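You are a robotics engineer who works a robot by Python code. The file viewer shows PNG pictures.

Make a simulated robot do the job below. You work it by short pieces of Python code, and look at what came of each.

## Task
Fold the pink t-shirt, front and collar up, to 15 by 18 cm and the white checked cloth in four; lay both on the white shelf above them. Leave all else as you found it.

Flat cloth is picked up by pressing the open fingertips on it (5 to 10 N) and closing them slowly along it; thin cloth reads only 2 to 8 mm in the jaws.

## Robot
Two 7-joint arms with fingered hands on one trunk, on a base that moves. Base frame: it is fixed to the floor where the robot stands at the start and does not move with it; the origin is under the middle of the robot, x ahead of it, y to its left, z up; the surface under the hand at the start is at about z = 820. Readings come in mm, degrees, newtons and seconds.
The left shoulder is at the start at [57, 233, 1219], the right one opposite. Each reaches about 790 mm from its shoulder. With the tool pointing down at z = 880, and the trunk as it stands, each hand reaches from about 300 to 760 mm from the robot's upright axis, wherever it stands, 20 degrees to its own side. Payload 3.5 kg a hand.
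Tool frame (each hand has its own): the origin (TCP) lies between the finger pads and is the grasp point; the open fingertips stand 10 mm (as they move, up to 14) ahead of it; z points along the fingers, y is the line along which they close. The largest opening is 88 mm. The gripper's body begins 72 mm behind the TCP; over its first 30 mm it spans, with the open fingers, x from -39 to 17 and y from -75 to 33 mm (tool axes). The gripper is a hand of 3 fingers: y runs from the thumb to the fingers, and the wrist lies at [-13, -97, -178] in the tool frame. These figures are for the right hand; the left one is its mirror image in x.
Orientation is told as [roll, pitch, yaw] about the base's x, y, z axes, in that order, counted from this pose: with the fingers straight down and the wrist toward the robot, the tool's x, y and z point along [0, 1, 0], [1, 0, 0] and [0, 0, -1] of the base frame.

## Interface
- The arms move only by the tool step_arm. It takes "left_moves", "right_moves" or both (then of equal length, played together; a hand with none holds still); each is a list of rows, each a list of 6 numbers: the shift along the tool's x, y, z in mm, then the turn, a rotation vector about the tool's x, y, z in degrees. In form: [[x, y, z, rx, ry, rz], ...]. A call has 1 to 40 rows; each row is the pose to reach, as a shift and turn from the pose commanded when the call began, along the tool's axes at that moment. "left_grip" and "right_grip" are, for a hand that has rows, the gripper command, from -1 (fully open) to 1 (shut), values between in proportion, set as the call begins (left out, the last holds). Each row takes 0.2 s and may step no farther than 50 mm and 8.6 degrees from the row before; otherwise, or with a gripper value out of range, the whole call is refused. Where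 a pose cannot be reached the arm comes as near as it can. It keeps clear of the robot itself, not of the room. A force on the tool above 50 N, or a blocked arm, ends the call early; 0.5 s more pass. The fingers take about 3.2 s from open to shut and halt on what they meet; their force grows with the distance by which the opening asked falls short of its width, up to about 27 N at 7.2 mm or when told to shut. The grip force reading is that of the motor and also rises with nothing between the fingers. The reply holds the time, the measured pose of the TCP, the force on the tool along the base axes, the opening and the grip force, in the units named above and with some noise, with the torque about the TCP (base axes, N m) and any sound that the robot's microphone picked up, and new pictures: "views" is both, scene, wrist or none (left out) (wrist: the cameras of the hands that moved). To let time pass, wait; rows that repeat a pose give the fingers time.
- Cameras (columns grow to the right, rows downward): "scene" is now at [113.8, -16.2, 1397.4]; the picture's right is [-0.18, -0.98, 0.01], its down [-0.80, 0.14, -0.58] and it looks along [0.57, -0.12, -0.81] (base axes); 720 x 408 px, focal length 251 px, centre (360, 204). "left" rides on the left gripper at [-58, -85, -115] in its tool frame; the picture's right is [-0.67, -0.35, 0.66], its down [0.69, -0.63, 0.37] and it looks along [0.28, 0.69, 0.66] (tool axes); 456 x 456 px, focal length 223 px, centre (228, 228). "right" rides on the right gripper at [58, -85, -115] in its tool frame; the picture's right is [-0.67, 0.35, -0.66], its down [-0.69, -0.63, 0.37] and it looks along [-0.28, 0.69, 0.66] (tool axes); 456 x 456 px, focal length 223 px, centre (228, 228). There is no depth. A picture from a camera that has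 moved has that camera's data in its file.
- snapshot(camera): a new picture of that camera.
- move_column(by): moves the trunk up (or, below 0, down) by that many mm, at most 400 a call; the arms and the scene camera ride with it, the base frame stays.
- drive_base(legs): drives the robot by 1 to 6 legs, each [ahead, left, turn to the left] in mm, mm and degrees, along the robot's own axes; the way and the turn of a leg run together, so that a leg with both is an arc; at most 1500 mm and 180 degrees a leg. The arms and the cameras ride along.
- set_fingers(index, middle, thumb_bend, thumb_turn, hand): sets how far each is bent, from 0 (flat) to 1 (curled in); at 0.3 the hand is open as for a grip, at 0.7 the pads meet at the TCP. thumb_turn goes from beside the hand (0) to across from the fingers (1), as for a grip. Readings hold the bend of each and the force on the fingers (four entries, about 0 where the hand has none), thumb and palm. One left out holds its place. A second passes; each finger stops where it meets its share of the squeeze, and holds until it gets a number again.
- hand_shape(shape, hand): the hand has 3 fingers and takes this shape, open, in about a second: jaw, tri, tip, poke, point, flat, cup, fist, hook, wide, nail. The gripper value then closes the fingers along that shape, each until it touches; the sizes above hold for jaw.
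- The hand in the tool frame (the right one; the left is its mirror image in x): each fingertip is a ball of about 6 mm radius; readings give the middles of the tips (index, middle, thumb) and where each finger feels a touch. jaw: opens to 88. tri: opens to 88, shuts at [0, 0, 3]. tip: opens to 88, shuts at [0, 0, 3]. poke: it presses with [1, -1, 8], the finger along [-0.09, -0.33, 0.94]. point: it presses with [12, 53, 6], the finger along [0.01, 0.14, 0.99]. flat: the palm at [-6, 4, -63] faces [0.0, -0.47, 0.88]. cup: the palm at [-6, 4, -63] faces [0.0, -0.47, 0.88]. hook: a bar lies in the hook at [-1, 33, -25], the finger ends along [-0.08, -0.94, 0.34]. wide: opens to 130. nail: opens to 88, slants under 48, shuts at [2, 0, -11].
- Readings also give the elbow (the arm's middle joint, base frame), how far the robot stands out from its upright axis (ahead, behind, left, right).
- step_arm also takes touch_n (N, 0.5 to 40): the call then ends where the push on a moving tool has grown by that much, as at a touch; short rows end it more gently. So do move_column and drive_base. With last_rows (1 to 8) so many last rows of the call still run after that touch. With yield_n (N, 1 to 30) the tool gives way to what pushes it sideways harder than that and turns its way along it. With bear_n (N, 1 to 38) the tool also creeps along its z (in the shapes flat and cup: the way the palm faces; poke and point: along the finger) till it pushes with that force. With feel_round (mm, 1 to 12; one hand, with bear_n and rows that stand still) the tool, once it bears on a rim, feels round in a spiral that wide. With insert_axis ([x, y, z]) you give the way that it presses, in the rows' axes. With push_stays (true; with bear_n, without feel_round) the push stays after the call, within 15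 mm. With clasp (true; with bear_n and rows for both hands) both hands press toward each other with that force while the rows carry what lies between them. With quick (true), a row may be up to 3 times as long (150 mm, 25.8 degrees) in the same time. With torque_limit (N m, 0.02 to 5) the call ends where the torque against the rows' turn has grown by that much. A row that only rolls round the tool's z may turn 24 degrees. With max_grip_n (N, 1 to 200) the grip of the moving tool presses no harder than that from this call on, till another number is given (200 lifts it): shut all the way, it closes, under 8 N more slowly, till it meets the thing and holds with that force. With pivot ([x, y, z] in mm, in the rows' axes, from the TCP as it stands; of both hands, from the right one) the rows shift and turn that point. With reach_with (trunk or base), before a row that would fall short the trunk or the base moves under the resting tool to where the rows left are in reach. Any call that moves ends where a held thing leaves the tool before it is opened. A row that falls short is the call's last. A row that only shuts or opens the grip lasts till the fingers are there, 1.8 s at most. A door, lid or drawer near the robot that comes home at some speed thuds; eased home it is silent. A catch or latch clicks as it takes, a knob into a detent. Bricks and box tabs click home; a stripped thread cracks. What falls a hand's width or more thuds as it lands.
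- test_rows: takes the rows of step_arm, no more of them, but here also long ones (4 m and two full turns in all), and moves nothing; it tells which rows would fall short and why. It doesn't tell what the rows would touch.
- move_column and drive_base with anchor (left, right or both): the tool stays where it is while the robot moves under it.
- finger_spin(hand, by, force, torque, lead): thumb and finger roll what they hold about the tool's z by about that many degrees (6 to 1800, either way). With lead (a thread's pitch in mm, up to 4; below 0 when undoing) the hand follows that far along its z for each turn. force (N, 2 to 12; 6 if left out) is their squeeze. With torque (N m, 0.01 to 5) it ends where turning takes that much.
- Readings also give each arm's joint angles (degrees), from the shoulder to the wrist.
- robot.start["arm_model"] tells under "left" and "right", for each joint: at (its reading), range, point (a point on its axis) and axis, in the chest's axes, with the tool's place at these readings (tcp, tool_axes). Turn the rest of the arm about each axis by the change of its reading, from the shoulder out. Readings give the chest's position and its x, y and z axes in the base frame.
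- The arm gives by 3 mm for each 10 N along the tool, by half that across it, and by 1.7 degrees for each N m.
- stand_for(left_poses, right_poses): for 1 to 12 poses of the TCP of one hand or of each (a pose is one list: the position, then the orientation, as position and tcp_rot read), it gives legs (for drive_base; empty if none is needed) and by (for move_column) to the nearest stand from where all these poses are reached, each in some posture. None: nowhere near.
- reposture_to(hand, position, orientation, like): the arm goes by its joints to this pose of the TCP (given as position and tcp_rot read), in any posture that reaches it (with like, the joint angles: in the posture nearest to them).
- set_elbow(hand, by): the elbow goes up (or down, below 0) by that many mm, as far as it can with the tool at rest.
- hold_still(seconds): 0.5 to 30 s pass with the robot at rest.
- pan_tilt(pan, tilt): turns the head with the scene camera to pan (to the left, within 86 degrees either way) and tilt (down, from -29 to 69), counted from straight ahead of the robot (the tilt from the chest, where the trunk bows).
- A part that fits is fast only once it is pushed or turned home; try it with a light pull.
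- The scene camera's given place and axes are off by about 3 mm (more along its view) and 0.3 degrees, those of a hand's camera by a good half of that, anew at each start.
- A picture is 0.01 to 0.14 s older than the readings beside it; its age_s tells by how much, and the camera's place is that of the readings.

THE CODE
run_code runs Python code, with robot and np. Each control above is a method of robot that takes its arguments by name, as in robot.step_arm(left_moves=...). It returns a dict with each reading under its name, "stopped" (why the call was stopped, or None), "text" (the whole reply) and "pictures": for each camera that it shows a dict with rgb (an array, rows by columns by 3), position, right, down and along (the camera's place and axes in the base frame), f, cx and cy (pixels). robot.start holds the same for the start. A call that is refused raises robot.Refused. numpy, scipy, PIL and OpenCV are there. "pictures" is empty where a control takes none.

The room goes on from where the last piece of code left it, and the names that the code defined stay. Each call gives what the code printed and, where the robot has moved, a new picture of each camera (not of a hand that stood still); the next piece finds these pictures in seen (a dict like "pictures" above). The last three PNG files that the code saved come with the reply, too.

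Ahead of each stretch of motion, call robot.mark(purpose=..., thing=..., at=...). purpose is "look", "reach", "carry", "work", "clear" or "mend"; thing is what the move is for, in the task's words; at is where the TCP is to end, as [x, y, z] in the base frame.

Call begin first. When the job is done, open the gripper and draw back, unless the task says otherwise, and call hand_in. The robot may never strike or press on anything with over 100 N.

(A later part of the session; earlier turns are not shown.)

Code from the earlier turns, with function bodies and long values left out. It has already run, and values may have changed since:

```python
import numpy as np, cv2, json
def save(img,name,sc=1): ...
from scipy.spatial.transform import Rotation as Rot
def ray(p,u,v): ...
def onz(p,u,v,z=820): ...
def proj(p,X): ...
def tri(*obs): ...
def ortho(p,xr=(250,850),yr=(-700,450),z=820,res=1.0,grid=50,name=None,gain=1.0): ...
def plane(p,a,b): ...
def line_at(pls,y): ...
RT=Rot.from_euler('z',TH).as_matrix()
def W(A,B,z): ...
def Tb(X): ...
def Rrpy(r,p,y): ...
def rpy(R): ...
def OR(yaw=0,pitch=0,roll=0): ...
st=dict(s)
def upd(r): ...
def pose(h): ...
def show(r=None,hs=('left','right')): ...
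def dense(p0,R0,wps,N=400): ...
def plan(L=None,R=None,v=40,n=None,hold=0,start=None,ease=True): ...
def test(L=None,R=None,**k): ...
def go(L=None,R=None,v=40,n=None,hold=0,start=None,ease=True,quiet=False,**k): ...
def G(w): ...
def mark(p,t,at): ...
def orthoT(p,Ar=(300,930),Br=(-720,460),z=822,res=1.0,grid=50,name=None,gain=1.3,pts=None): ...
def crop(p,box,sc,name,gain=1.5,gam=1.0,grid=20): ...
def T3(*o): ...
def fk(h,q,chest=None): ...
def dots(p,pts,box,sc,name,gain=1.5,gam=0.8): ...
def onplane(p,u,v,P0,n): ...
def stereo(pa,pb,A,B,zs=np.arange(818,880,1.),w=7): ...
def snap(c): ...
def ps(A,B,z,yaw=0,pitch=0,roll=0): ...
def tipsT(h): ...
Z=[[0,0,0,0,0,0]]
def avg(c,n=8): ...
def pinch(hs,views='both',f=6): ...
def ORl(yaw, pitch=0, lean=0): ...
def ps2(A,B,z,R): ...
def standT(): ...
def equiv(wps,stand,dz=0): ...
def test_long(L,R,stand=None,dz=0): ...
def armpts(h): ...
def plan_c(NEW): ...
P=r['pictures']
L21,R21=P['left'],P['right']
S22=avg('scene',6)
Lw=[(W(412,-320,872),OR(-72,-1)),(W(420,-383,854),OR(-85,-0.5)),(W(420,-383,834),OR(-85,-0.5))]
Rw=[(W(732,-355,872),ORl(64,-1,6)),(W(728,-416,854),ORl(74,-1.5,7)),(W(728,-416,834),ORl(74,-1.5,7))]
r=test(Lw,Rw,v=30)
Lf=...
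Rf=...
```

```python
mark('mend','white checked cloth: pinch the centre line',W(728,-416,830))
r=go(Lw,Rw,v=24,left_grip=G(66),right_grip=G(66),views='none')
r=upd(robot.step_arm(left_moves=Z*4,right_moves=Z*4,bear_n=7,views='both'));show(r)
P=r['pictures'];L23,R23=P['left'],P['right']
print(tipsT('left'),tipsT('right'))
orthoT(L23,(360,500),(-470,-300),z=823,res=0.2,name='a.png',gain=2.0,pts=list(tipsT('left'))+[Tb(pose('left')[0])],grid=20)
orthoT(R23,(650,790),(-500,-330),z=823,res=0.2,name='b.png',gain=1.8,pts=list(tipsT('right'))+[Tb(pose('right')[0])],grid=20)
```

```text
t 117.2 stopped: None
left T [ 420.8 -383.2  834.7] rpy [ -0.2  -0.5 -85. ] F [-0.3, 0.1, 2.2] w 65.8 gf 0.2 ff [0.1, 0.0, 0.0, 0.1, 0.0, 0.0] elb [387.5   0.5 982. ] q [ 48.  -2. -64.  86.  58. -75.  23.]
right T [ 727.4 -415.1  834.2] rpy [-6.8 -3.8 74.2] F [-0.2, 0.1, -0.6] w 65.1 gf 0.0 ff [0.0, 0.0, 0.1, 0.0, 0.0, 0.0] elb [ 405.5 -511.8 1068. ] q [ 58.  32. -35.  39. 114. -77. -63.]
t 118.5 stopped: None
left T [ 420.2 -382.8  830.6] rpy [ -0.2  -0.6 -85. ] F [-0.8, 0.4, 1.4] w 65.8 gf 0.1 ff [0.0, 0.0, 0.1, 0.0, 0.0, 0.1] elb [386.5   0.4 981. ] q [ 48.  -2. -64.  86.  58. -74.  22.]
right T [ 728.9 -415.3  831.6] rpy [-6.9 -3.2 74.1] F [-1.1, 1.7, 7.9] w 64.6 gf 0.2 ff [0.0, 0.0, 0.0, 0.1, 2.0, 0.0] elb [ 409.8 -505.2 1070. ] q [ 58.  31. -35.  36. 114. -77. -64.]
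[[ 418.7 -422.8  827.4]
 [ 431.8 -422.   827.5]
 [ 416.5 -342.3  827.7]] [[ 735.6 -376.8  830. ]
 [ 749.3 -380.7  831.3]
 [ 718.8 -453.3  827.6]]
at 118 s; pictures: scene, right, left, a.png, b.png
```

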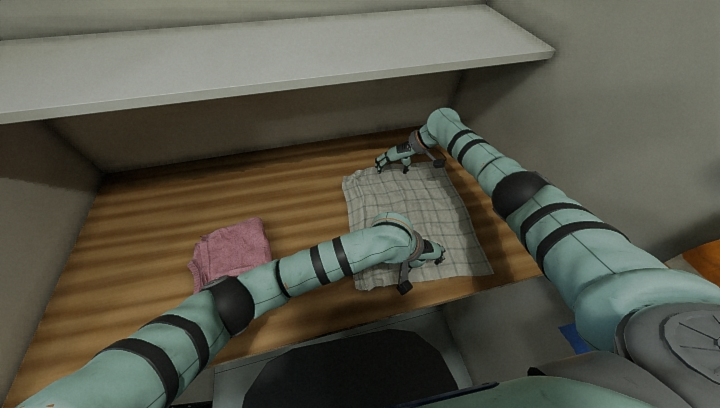

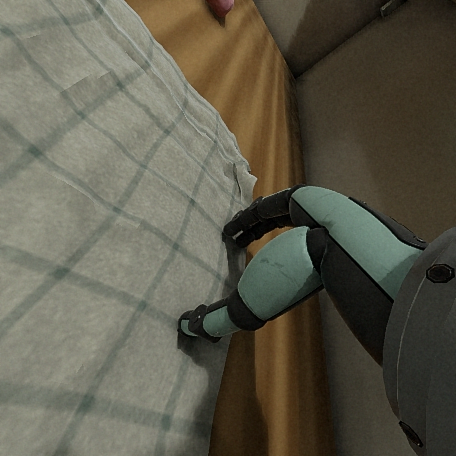

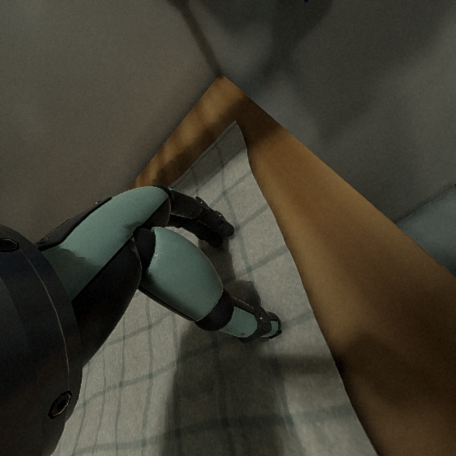

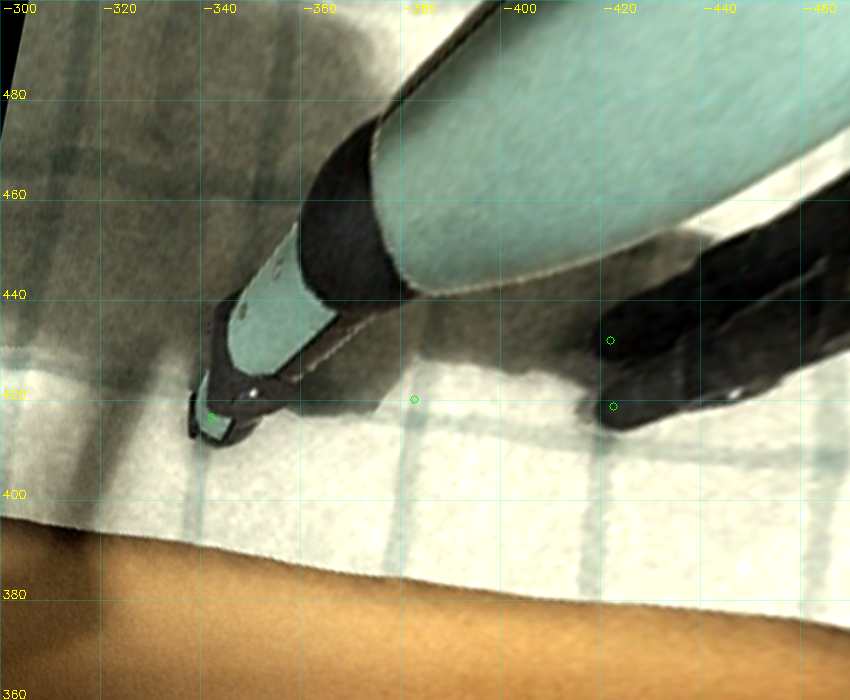

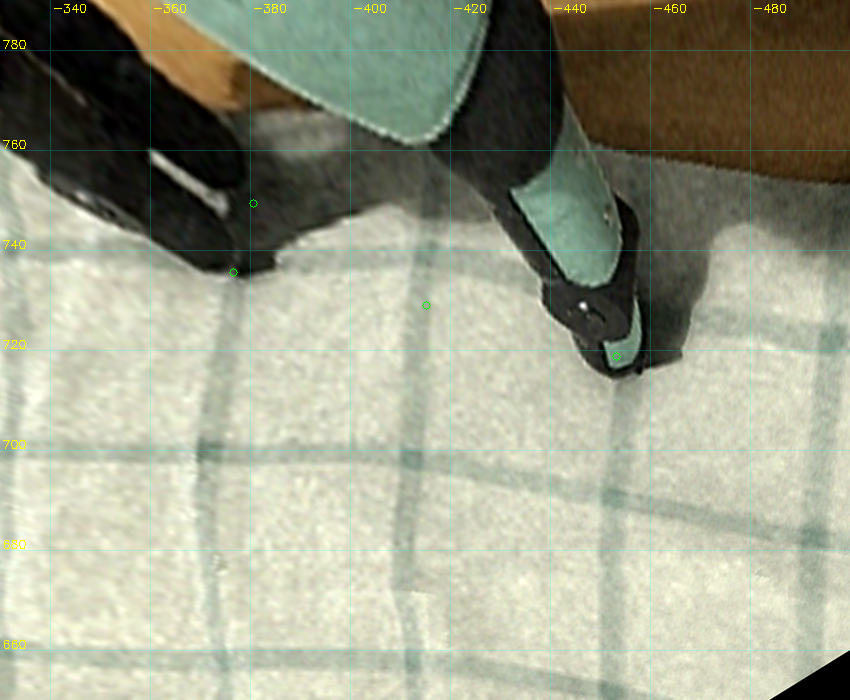

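```python
r=upd(robot.step_arm(left_moves=Z*6,right_moves=[[0,0,0,1.0,0,0]]+[[0,0,0,1.9,0,0]]*5,bear_n=8,views='none'));show(r)
print(tipsT('left'),tipsT('right'))
tl,tr=tipsT('left'),tipsT('right')
if st['left_contact_force'][2]>4 and st['right_contact_force'][2]>4 and abs(tr[0,2]-tr[2,2])<1.6:
    r=upd(robot.step_arm(left_moves=Z*2,right_moves=Z*2,bear_n=8,left_grip=1,right_grip=1,views='both'));show(r)
    print(st['left_fingertips'],st['right_fingertips'])
    P=r['pictures'];L23,R23=P['left'],P['right']
    crop(L23,(150,170,350,370),4,'a.png',2.2,0.8);crop(R23,(100,170,300,370),4,'b.png',1.8,0.8)
```

```text
t 120.2 stopped: None
left T [ 419.7 -382.9  830.1] rpy [ -0.1  -0.6 -85. ] F [0.4, -0.3, 9.4] w 67.9 gf 0.1 ff [0.1, 0.0, 0.0, 0.0, 0.0, 0.0] elb [385.5   0.3 981. ] q [ 48.  -2. -64.  85.  58. -73.  22.]
right T [ 728.8 -414.1  830.3] rpy [-7.  -1.2 73.8] F [-0.9, 1.8, 8.3] w 67.6 gf 0.1 ff [0.0, 0.0, 0.1, 0.1, 0.8, 0.0] elb [ 410.7 -504.1 1071. ] q [ 59.  30. -36.  37. 112. -76. -62.]
[[ 418.3 -422.8  826.9]
 [ 431.7 -421.1  828.1]
 [ 416.7 -342.3  826.5]] [[ 735.7 -375.7  827.4]
 [ 749.4 -379.6  828.6]
 [ 718.4 -452.6  826.4]]
t 124.0 stopped: None
left T [ 419.8 -383.6  830.5] rpy [ -0.1  -0.5 -85. ] F [0.7, 0.9, 5.4] w 0.0 gf 26.7 ff [0.0, 0.1, 0.0, 0.1, 0.1, 0.0] elb [386.5   0.4 981. ] q [ 48.  -2. -64.  86.  58. -74.  22.]
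right T [ 728.4 -416.1  829.7] rpy [-6.9 -1.6 73.9] F [-3.1, -0.9, 7.1] w 0.0 gf 26.8 ff [0.1, 0.0, 0.0, 0.1, 2.9, 0.0] elb [ 409.8 -505.2 1070. ] q [ 59.  31. -36.  37. 112. -77. -62.]
[[-5.9, -0.1, 2.6], [9.3, -1.8, 2.7], [1.0, -9.0, 2.4]] [[3.7, -5.2, -0.5], [-9.5, -6.1, 1.0], [1.6, -17.4, 1.9]]
at 124 s; pictures: scene, right, left, a.png, b.png
```

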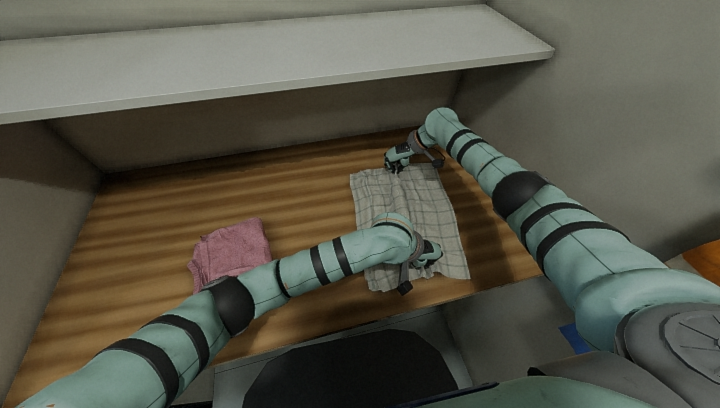

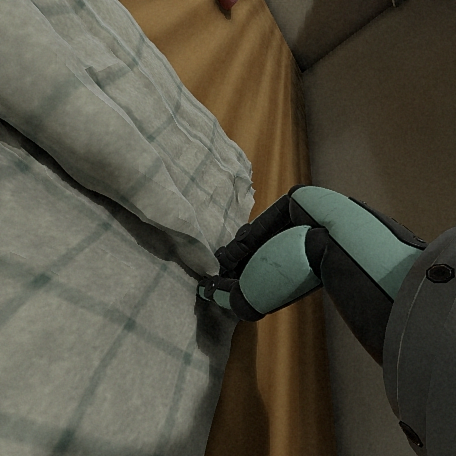

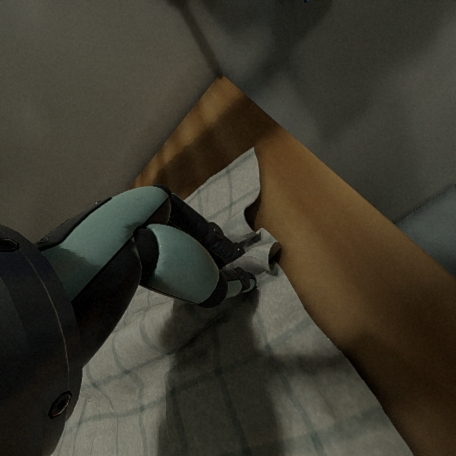

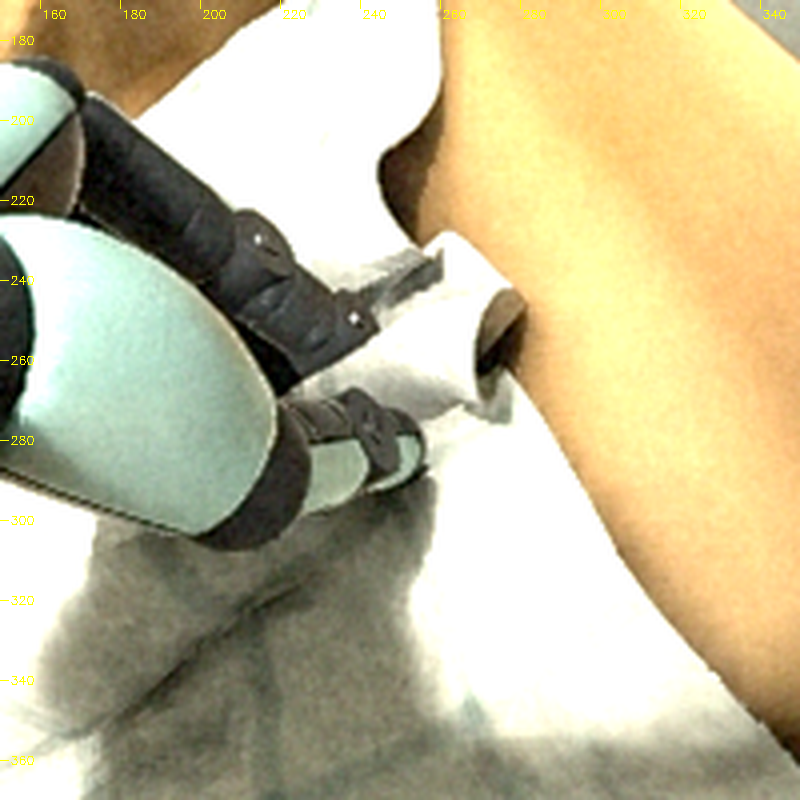

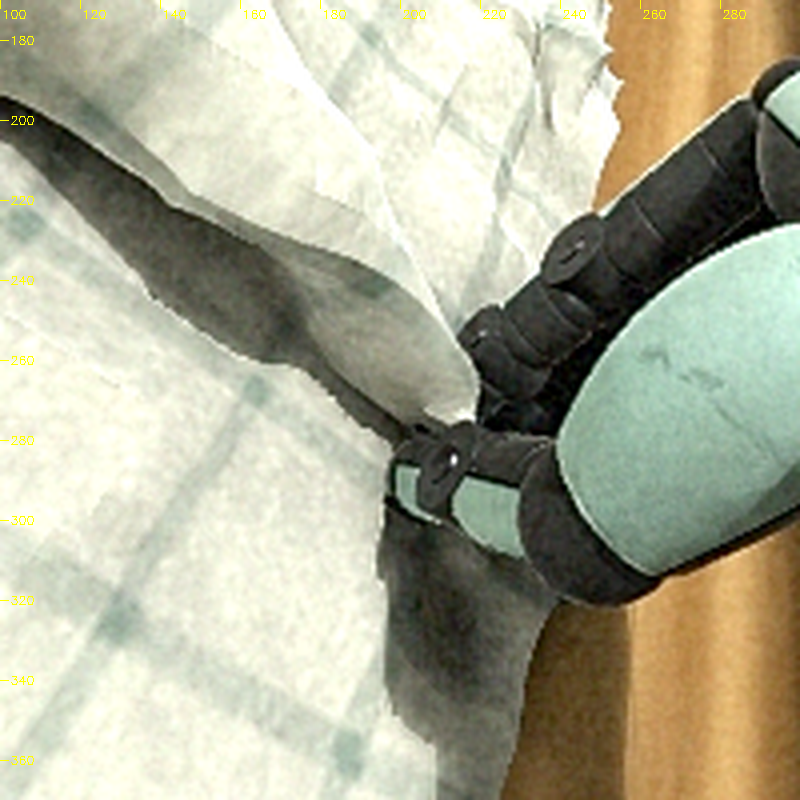

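```python
Lf=[(W(419,-380,880),OR(-85,-1)),(W(412,-355,945),OR(-83,-4)),(W(408,-325,998),OR(-80,-8))]
Rf=[(W(728,-408,880),ORl(74,-3,14)),(W(722,-370,945),ORl(75,-6,26)),(W(719,-325,998),ORl(76,-10,34))]
p,R=Rf[-1];print(Tb(p+R@np.array([-13,-97,-178])),Tb(p+R@np.array([-39,33,-100])))
r=test(Lf,Rf,v=22)
if 'every row' in r['text']:
    mark('work','white checked cloth: first fold',Rf[-1][0])
    r=go(Lf,Rf,v=22,views='both')
    P=r['pictures'];L24,R24,S24=P['left'],P['right'],P['scene']
    crop(S24,(280,110,520,330),4.5,'a.png',1.5,0.85);crop(L24,(0,0,456,456),2,'b.png',1.8,0.8);crop(R24,(0,0,456,456),2,'c.png',1.8,0.8)
```

```text
[ 615.5 -450.8 1119.3] [ 695.1 -319.8 1107.6]
every row is in reach
left fingertips at the last pose, as now bent (base frame): [[363.0, -369.0, 993.0], [377.0, -367.0, 993.0], [369.0, -360.0, 992.0]]
right fingertips at the last pose, as now bent (base frame): [[672.0, -409.0, 991.0], [683.0, -414.0, 997.0], [673.0, -420.0, 988.0]]
t 126.3 stopped: None
left T [ 409.1 -324.2  996. ] rpy [  0.3  -8.1 -79.6] F [2.3, 0.5, -0.1] w 0.0 gf 27.1 ff [0.1, 0.1, 0.0, 0.1, 0.0, 0.1] elb [ 452.9   53.4 1042. ] q [ 61.  13. -58. 120.  70. -91.  53.]
right T [ 717.6 -324.5  995.7] rpy [-34.3 -16.3  83.9] F [-3.2, -0.5, -1.2] w 0.0 gf 27.2 ff [0.0, 0.0, 0.0, 0.0, 0.0, 0.1] elb [ 357.8 -569.6 1054. ] q [ 47.  42. -28.  88.  99. -58. -52.]
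at 126 s; pictures: scene, right, left, a.png, b.png, c.png
```

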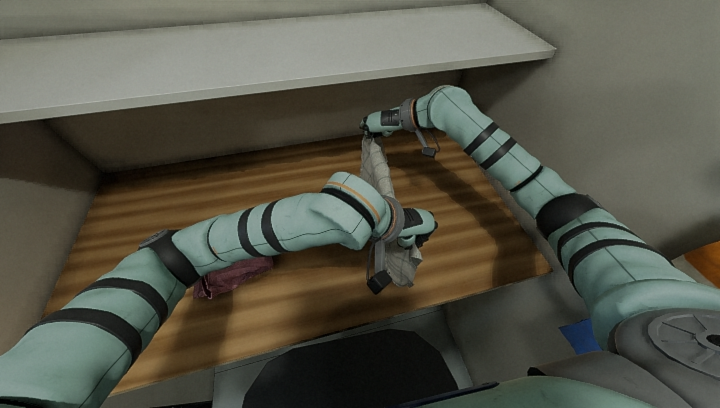

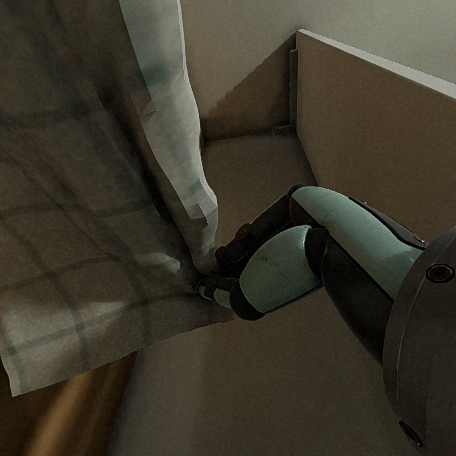

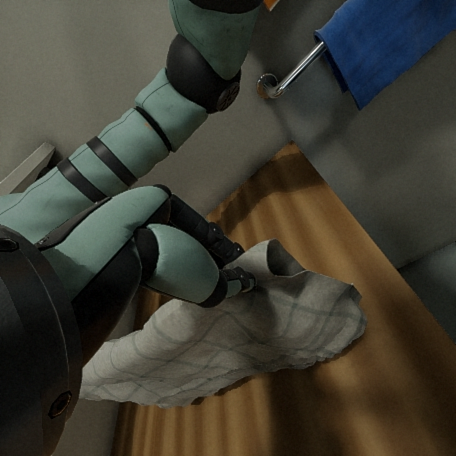

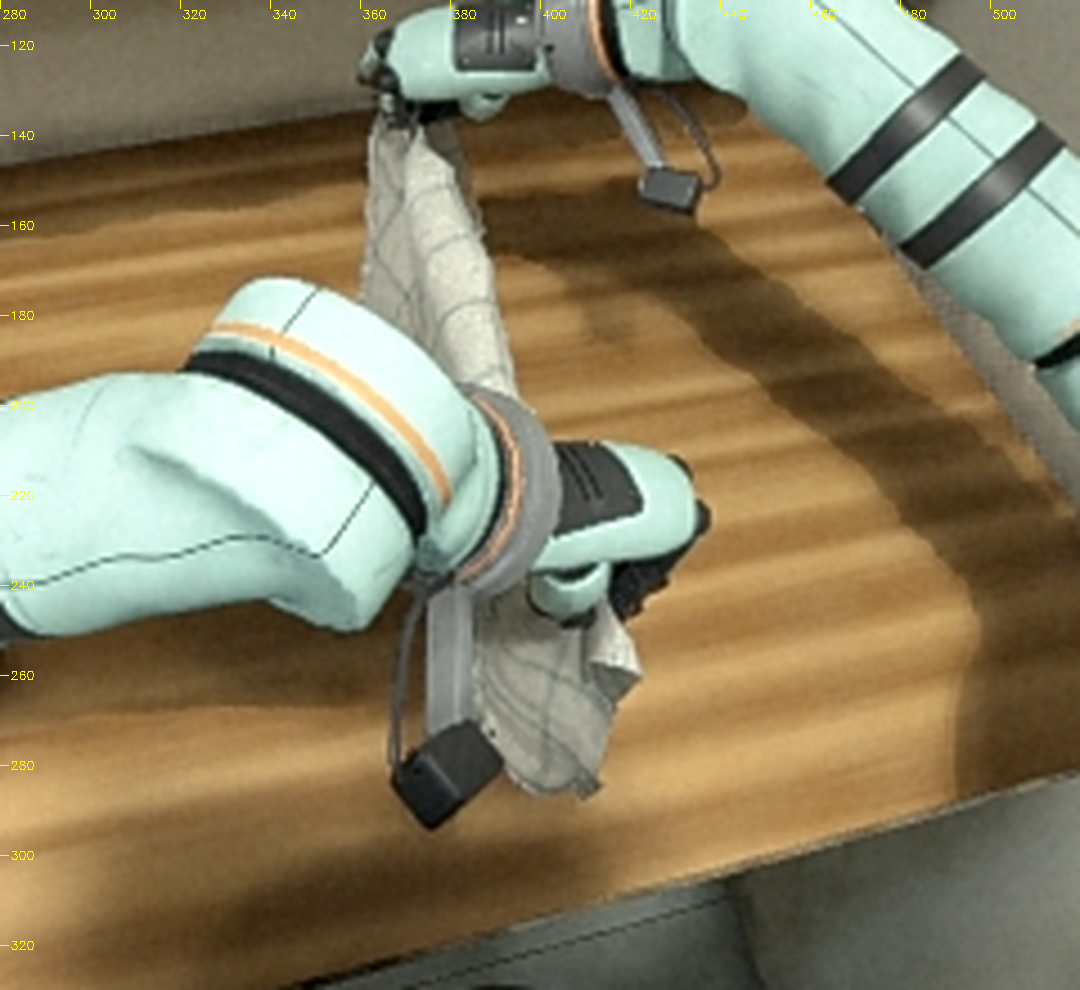

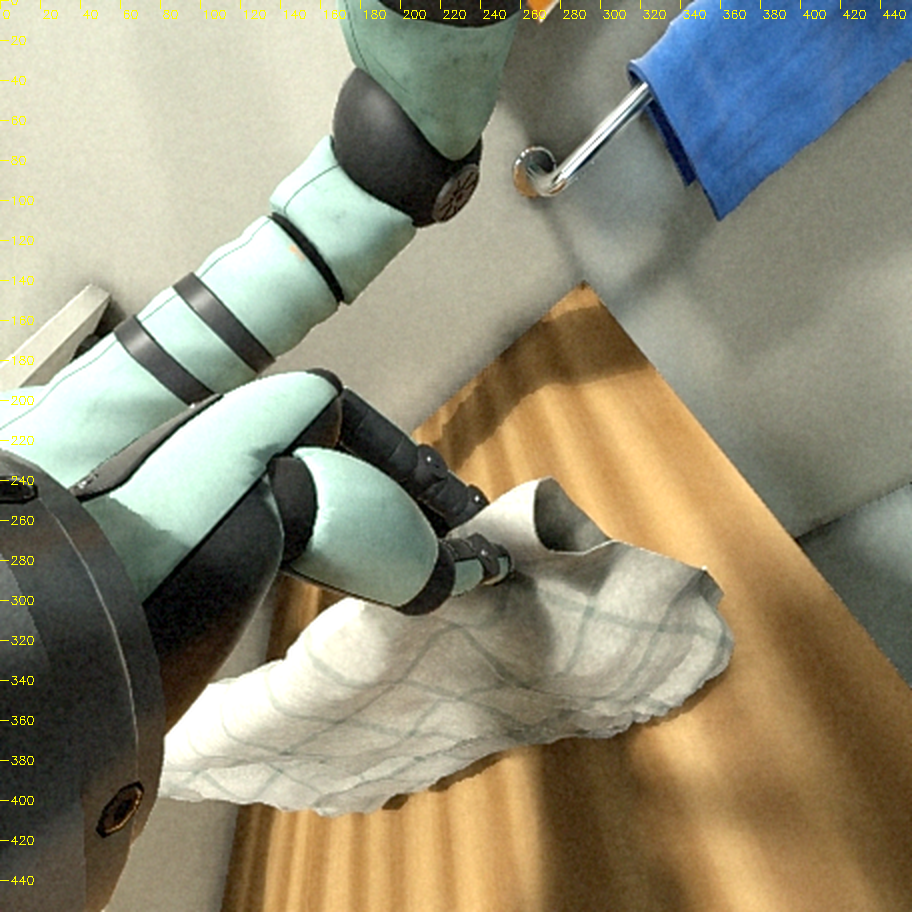

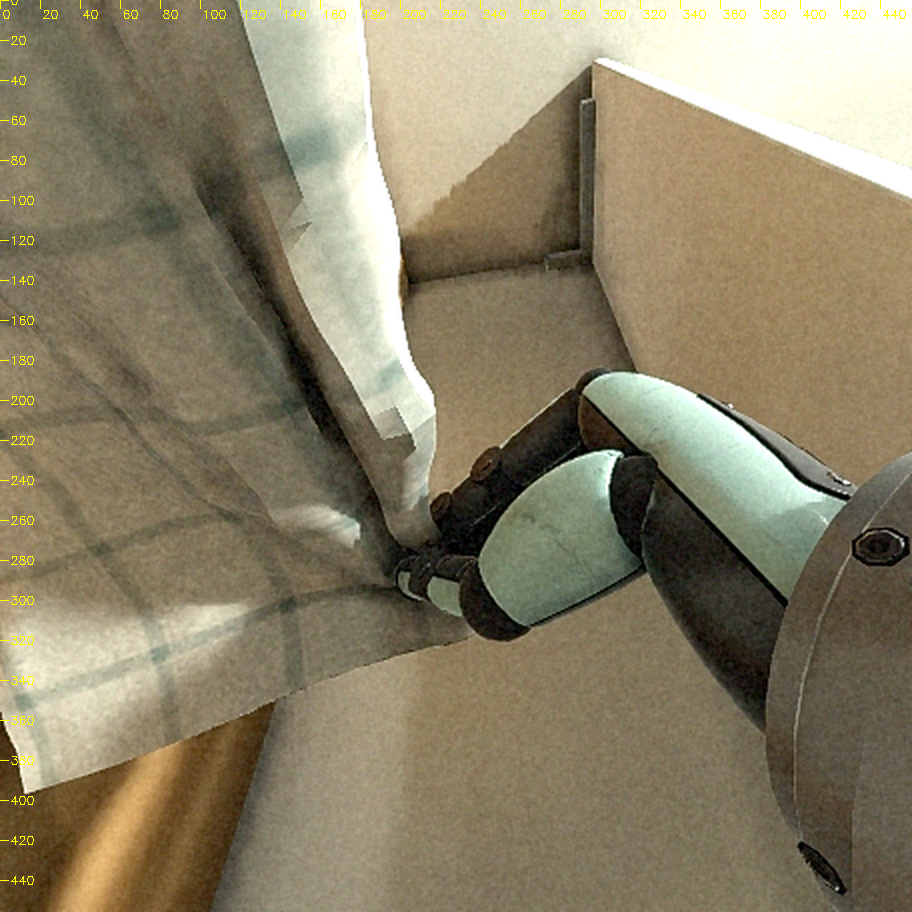

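```python
Lf=[(W(408,-285,968),OR(-80,-12)),(W(408,-215,930),OR(-80,-20)),(W(408,-150,880),OR(-80,-30)),(W(408,-112,845),OR(-80,-38))]
Rf=[(W(719,-285,968),ORl(76,-6,32)),(W(719,-215,930),ORl(76,0,28)),(W(719,-150,880),ORl(77,8,24)),(W(719,-112,843),ORl(78,14,21))]
r=test(Lf,Rf,v=24)
if 'every row' in r['text']:
    mark('work','white checked cloth: first fold',Rf[-1][0])
    r=go(Lf,Rf,v=24,views='both')
    P=r['pictures'];L25,R25,S25=P['left'],P['right'],avg('scene',4)
    orthoT(S25,(330,820),(-400,0),z=825,res=0.5,name='a.png',gain=1.5)
    crop(L25,(0,0,456,456),2,'b.png',1.8,0.8);crop(R25,(0,0,456,456),2,'c.png',1.8,0.8)
```

```text
every row is in reach
left fingertips at the last pose, as now bent (base frame): [[387.0, -160.0, 843.0], [401.0, -158.0, 842.0], [393.0, -153.0, 837.0]]
right fingertips at the last pose, as now bent (base frame): [[696.0, -199.0, 841.0], [708.0, -203.0, 845.0], [695.0, -209.0, 842.0]]
t 131.1 stopped: None
left T [ 407.6 -110.2  844.9] rpy [ -0.3 -38.1 -79.9] F [0.5, 0.3, 0.3] w 0.0 gf 27.2 ff [0.0, 0.0, 0.1, 0.1, 0.1, 0.0] elb [ 355.7  309.9 1089. ] q [ 43.  64. -92. 122.  60.  19. -27.]
right T [ 718.8 -110.3  841.4] rpy [-20.8   9.1  74. ] F [-1.7, 0.3, 0.5] w 0.5 gf 11.8 ff [0.0, 0.0, 0.0, 0.0, 0.1, 0.1] elb [ 428.4 -344.  1069. ] q [ 68.   2. -51.  44.  66. -60. -22.]
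at 131 s; pictures: scene, right, left, a.png, b.png, c.png
```

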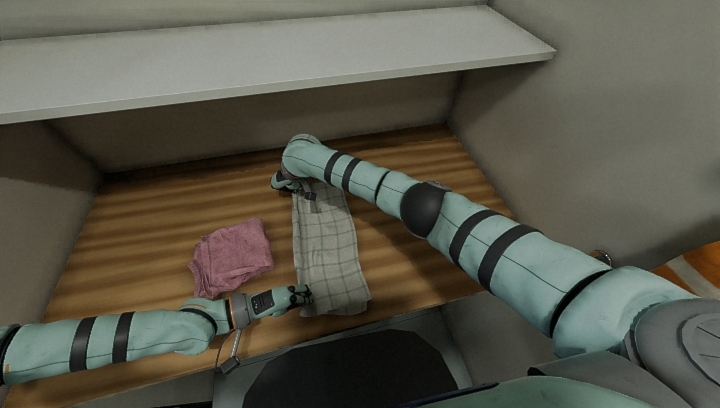

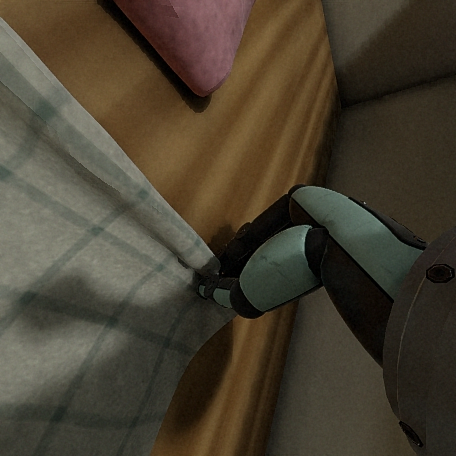

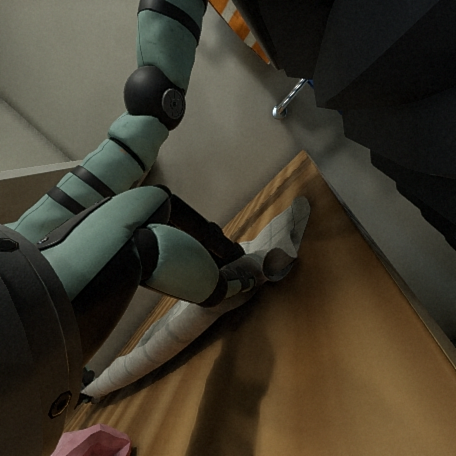

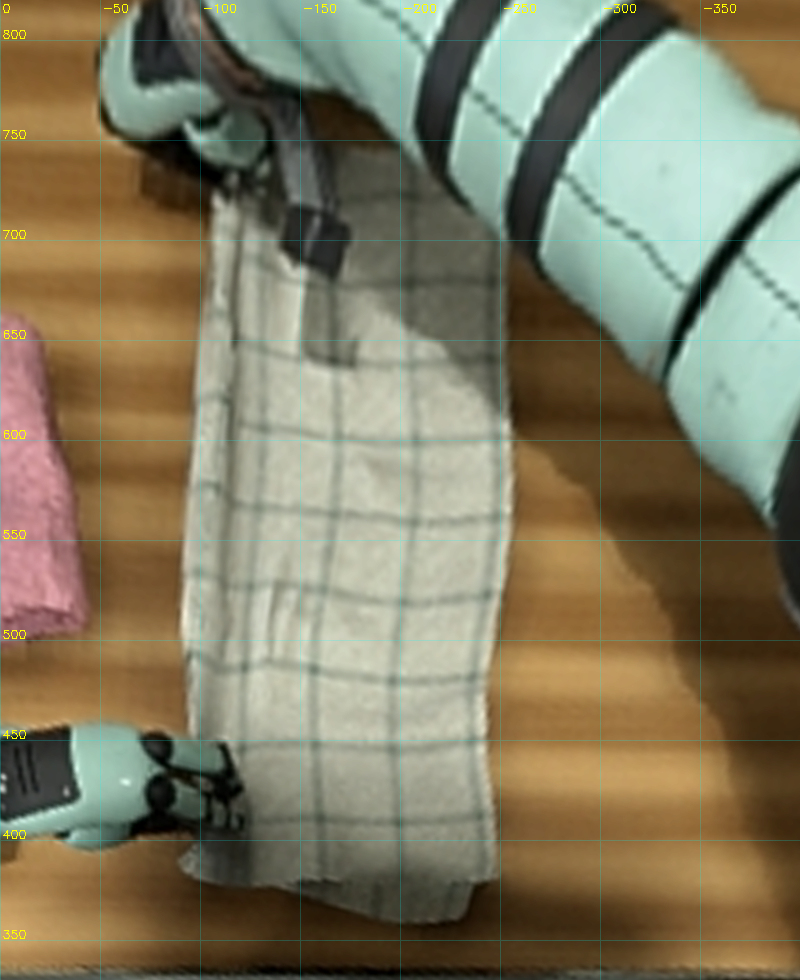

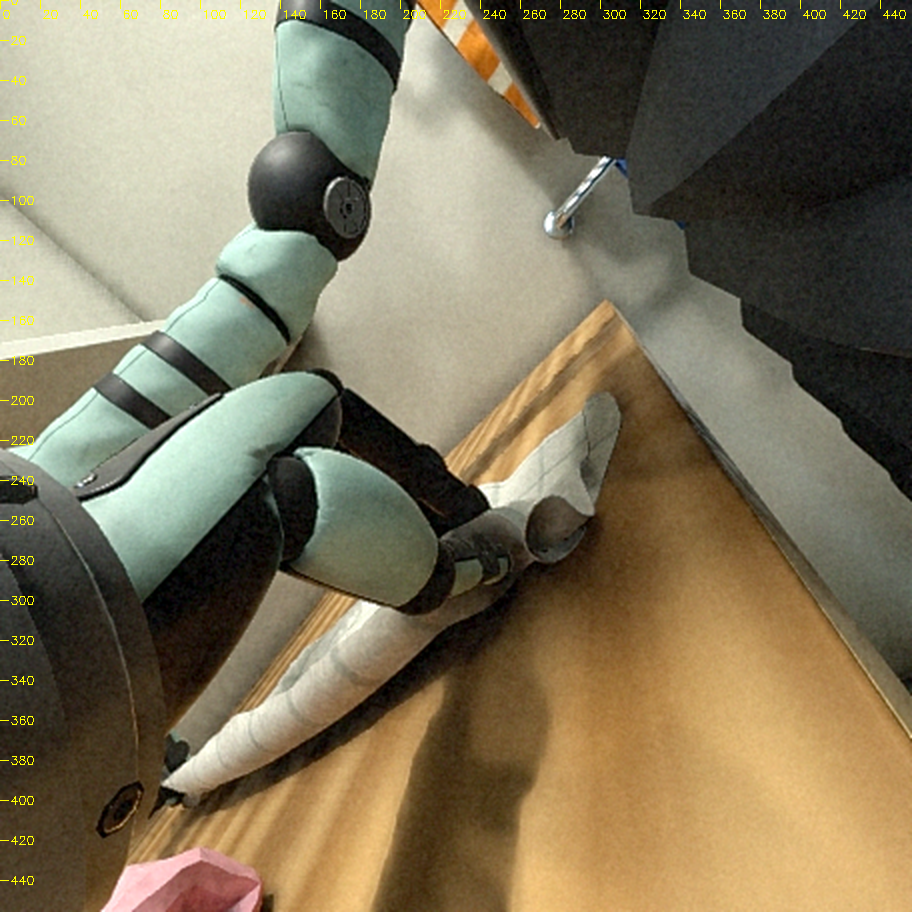

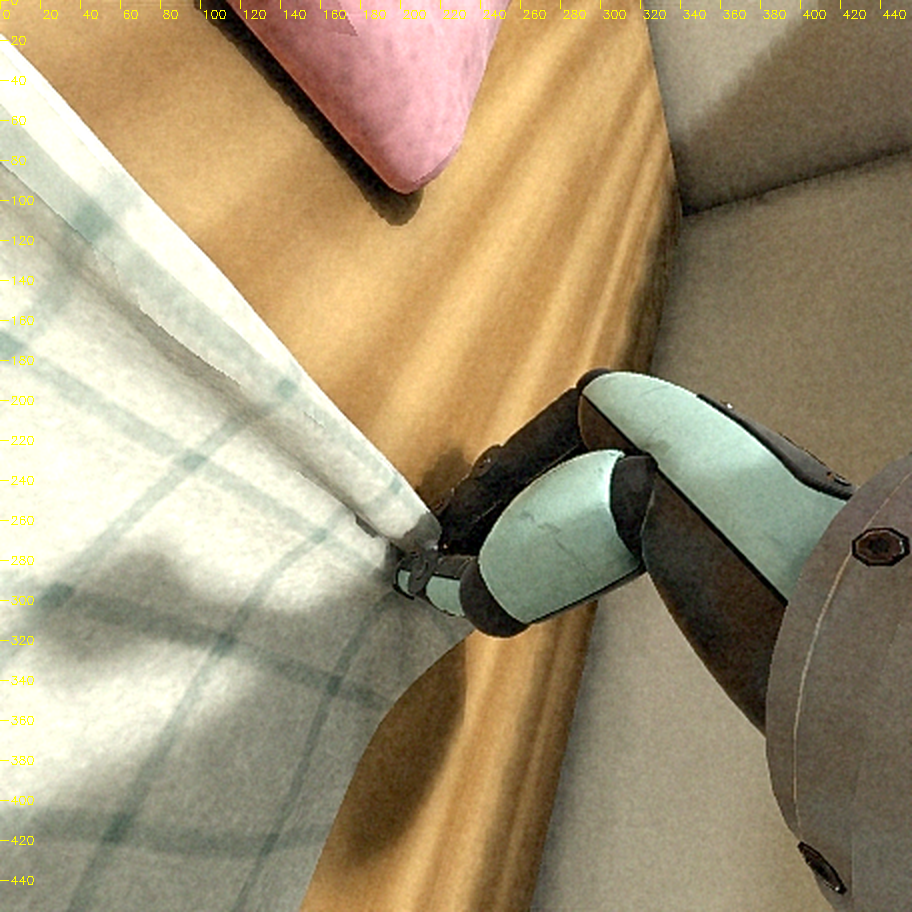

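```python
mark('clear','white checked cloth',W(700,-80,880))
r=go([(W(408,-103,848),OR(-80,-38))],[(W(719,-101,841),ORl(78,14,21))],n=3,left_grip=G(26),right_grip=G(26),views='none',quiet=True)
Lw=[(W(408,-76,855),OR(-80,-38)),(W(430,-85,910),OR(-55,-22)),(W(470,-100,925),OR(-30,-10))]
Rw=[(W(719,-76,848),ORl(78,12,21)),(W(690,-150,905),ORl(55,0,14)),(W(560,-290,905),OR(28,-14))]
r=test(Lw,Rw,v=36)
if 'every row' in r['text']:
    r=go(Lw,Rw,v=36,left_grip=G(40),right_grip=G(40),views='both')
    P=r['pictures'];L26,R26,S26=P['left'],P['right'],avg('scene',4)
    orthoT(S26,(330,820),(-400,0),z=825,res=0.5,name='a.png',gain=1.5)
    orthoT(L26,(330,820),(-400,0),z=825,res=0.5,name='b.png',gain=1.7);orthoT(R26,(330,820),(-400,0),z=825,res=0.5,name='c.png',gain=1.7)
```

```text
left hand would fall short: row 6, 7, 8, 9, 10, 11, 12 (row 6: joint 4 at its end (1 is at the shoulder); short by 8.0 mm and 5.0 degrees; another posture of the arm reaches the last pose; with reach_with the robot looks for a place from which the rows are in reach)
left fingertips at the last pose, as now bent (base frame): [[468.0, -169.0, 926.0], [476.0, -158.0, 926.0], [440.0, -142.0, 920.0]]
right fingertips at the last pose, as now bent (base frame): [[539.0, -340.0, 907.0], [544.0, -354.0, 907.0], [505.0, -359.0, 898.0]]
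at 133 s; pictures: scene, right, left
```

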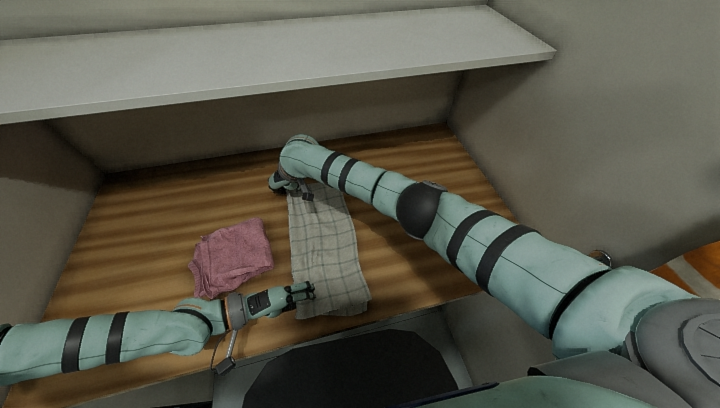

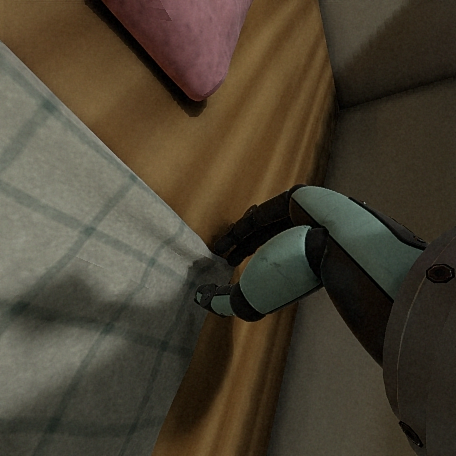

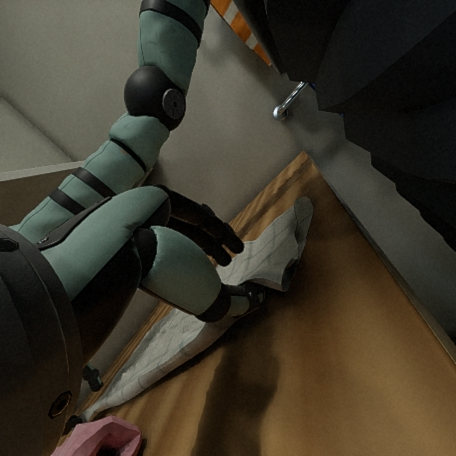

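```python
Lw=[(W(410,-76,855),OR(-80,-38)),(W(462,-88,885),OR(-62,-16)),(W(525,-92,895),OR(-32,-3))]
Rw=[(W(719,-76,848),ORl(78,12,21)),(W(690,-150,900),ORl(55,0,14)),(W(545,-280,895),OR(26,-10))]
r=test(Lw,Rw,v=36)
if 'every row' in r['text']:
    r=go(Lw,Rw,v=36,left_grip=G(40),right_grip=G(40),views='both')
    P=r['pictures'];L26,R26,S26=P['left'],P['right'],avg('scene',4)
    orthoT(S26,(330,820),(-400,0),z=825,res=0.5,name='a.png',gain=1.5)
    orthoT(L26,(330,820),(-400,0),z=825,res=0.5,name='b.png',gain=1.7);orthoT(R26,(330,820),(-400,0),z=825,res=0.5,name='c.png',gain=1.7)
```

```text
every row is in reach
left fingertips at the last pose, as now bent (base frame): [[523.0, -168.0, 894.0], [532.0, -157.0, 894.0], [495.0, -140.0, 893.0]]
right fingertips at the last pose, as now bent (base frame): [[525.0, -329.0, 896.0], [530.0, -343.0, 896.0], [491.0, -347.0, 890.0]]
t 136.7 stopped: None
left T [525.1 -92.7 896. ] rpy [  0.1  -3.4 -32. ] F [0.0, -1.4, 0.5] w 40.5 gf 0.0 ff [0.0, 0.0, 0.1, 0.0, 0.0, 0.0] elb [329.7 221.4 969. ] q [ 26.  36. -39. 130.  51. -98.  65.]
right T [ 543.9 -279.7  895.4] rpy [  0.  -10.2  26. ] F [-0.3, 0.3, -1.5] w 39.8 gf 0.0 ff [0.1, 0.0, 0.0, 0.1, 0.1, 0.1] elb [ 264.5 -563.3  972. ] q [ 25.  37. -37. 126.  45. -82.  54.]
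at 137 s; pictures: scene, right, left, a.png, b.png, c.png
```

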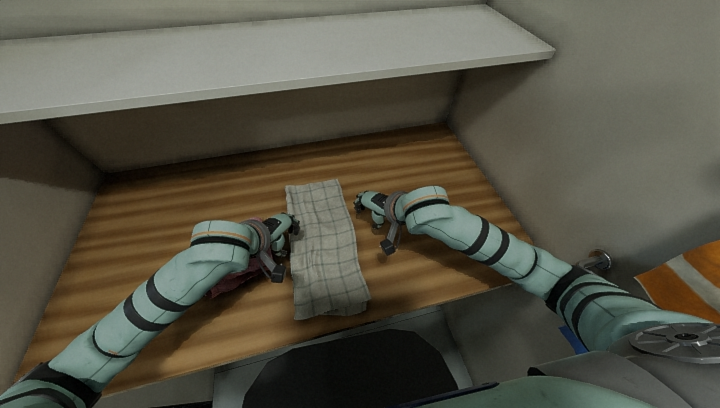

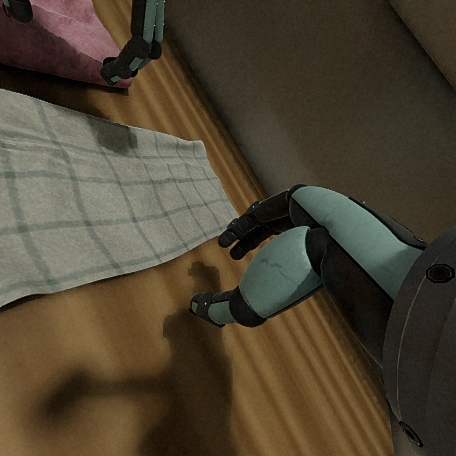

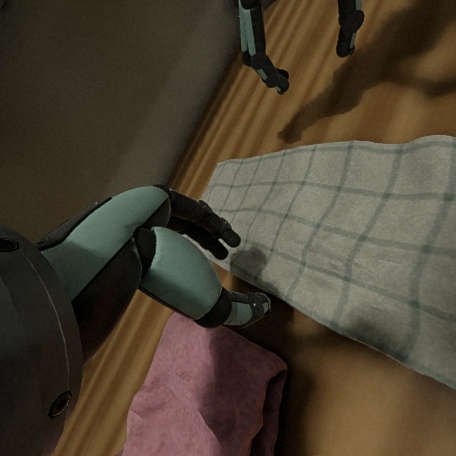

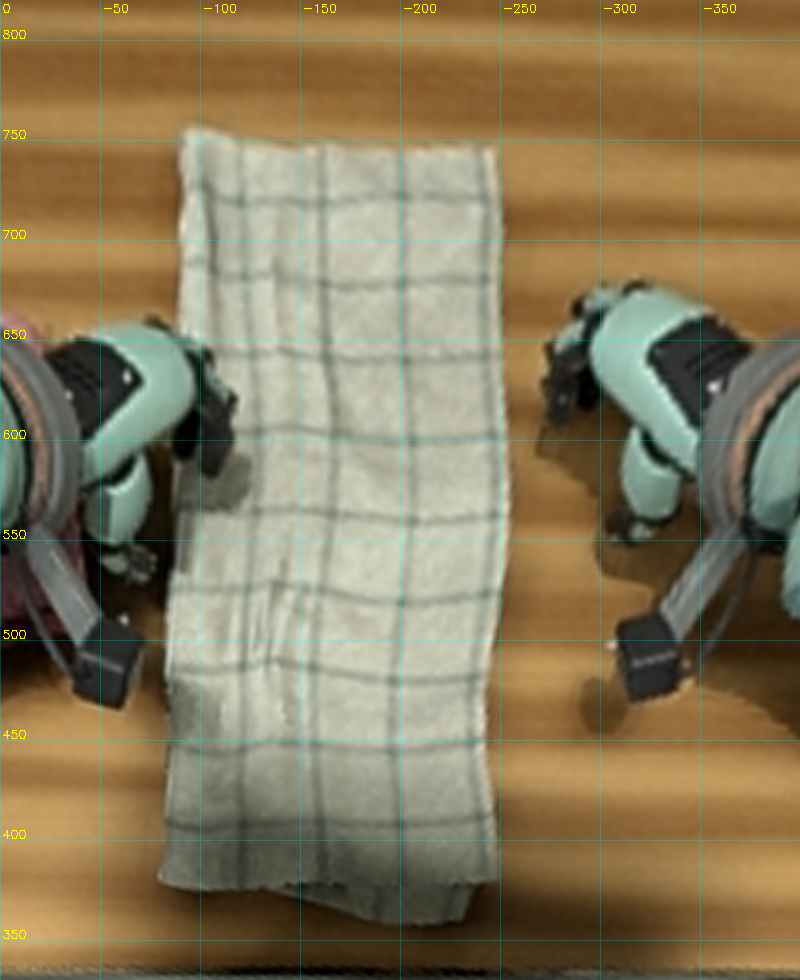

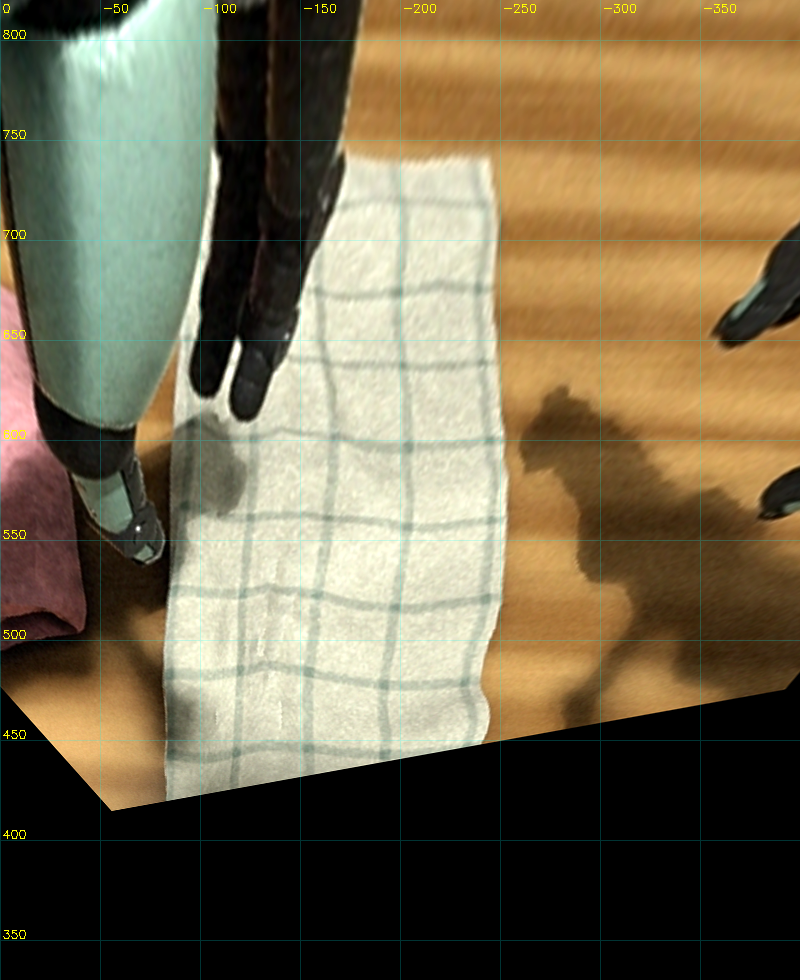

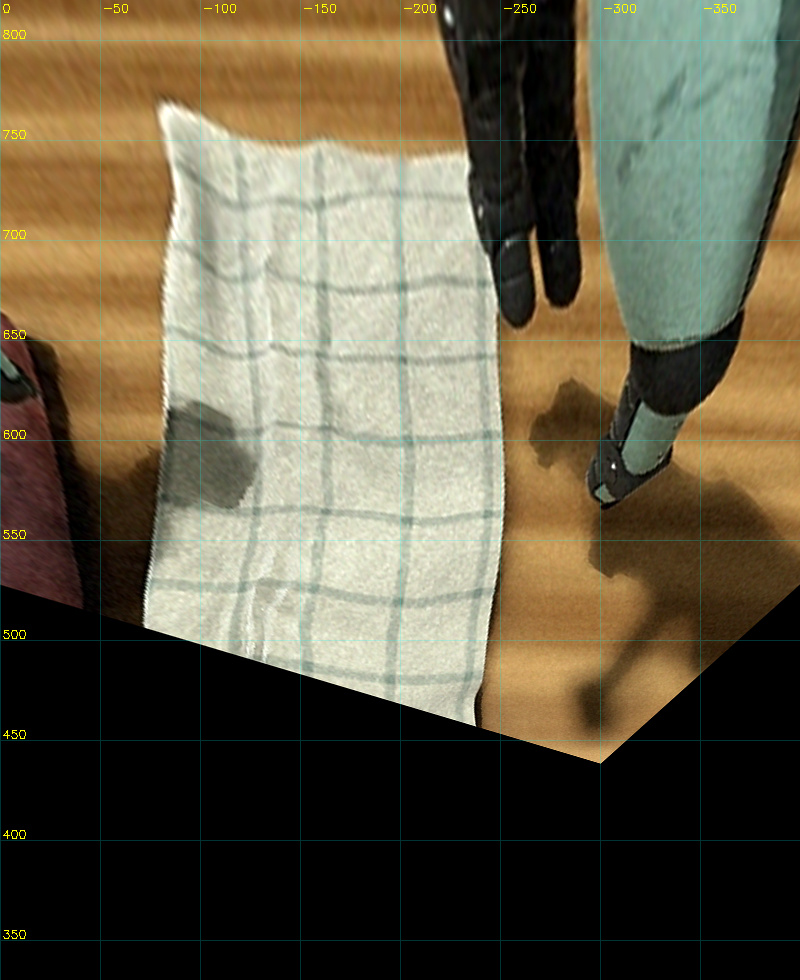

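```python
def ORs(yaw,pitch=0,side=0):
    # side>0: top of the hand leans to the left (+B)
    return RT@Rot.from_euler('x',-side,degrees=True).as_matrix()@Rrpy(0,pitch,yaw)
def level(h,f):
    tp=np.array([[5,39.5,3.2],[-9,39.5,3.2],[0,-40,3.2]])*([-1,1,1] if h=='left' else [1,1,1])
    best=min(np.arange(-6,6,0.1),key=lambda q:abs((tp@f(q).T)[:2,2].min()-(tp@f(q).T)[2,2]))
    return round(float(best),1)
pl=level('left',lambda q:ORs(-20,q,5));pr=level('right',lambda q:ORs(20,q,-5));print(pl,pr)
Lw=[(W(553,-108,860),ORs(-21,pl,5)),(W(557,-110,835),ORs(-20,pl,5))]
Rw=[(W(555,-215,862),ORs(21,pr,-5)),(W(557,-208,835),ORs(20,pr,-5))]
r=test(Lw,Rw,v=25)
for uv in[(312,103),(338,130),(372,175),(410,215),(450,250)]:
    print(uv,onplane(L25,*uv,(0,-152,0),(0,1,0)),onplane(L25,*uv,(0,-220,0),(0,1,0)))
print(st['trunk travel left (down, up)'],st['stands out'])
```

```text
1.2 1.2
every row is in reach
left fingertips at the last pose, as now bent (base frame): [[561.0, -189.0, 832.0], [568.0, -177.0, 831.0], [516.0, -161.0, 832.0]]
right fingertips at the last pose, as now bent (base frame): [[554.0, -260.0, 832.0], [558.0, -274.0, 830.0], [504.0, -277.0, 832.0]]
(312, 103) [ 305.5 -152.   885.3] [ 297.  -220.   886.1]
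(338, 130) [ 305.4 -152.   861.6] [ 296.8 -220.   852.7]
(372, 175) [ 308.9 -152.   824.3] [ 301.7 -220.   800.4]
(410, 215) [ 308.9 -152.   785.9] [ 301.8 -220.   746.3]
(450, 250) [ 306.1 -152.   748.2] [ 297.9 -220.   693.3]
[-275.0, 179.0] [480.0, 240.0, 460.0, 470.0]
at 137 s; pictures: scene
```

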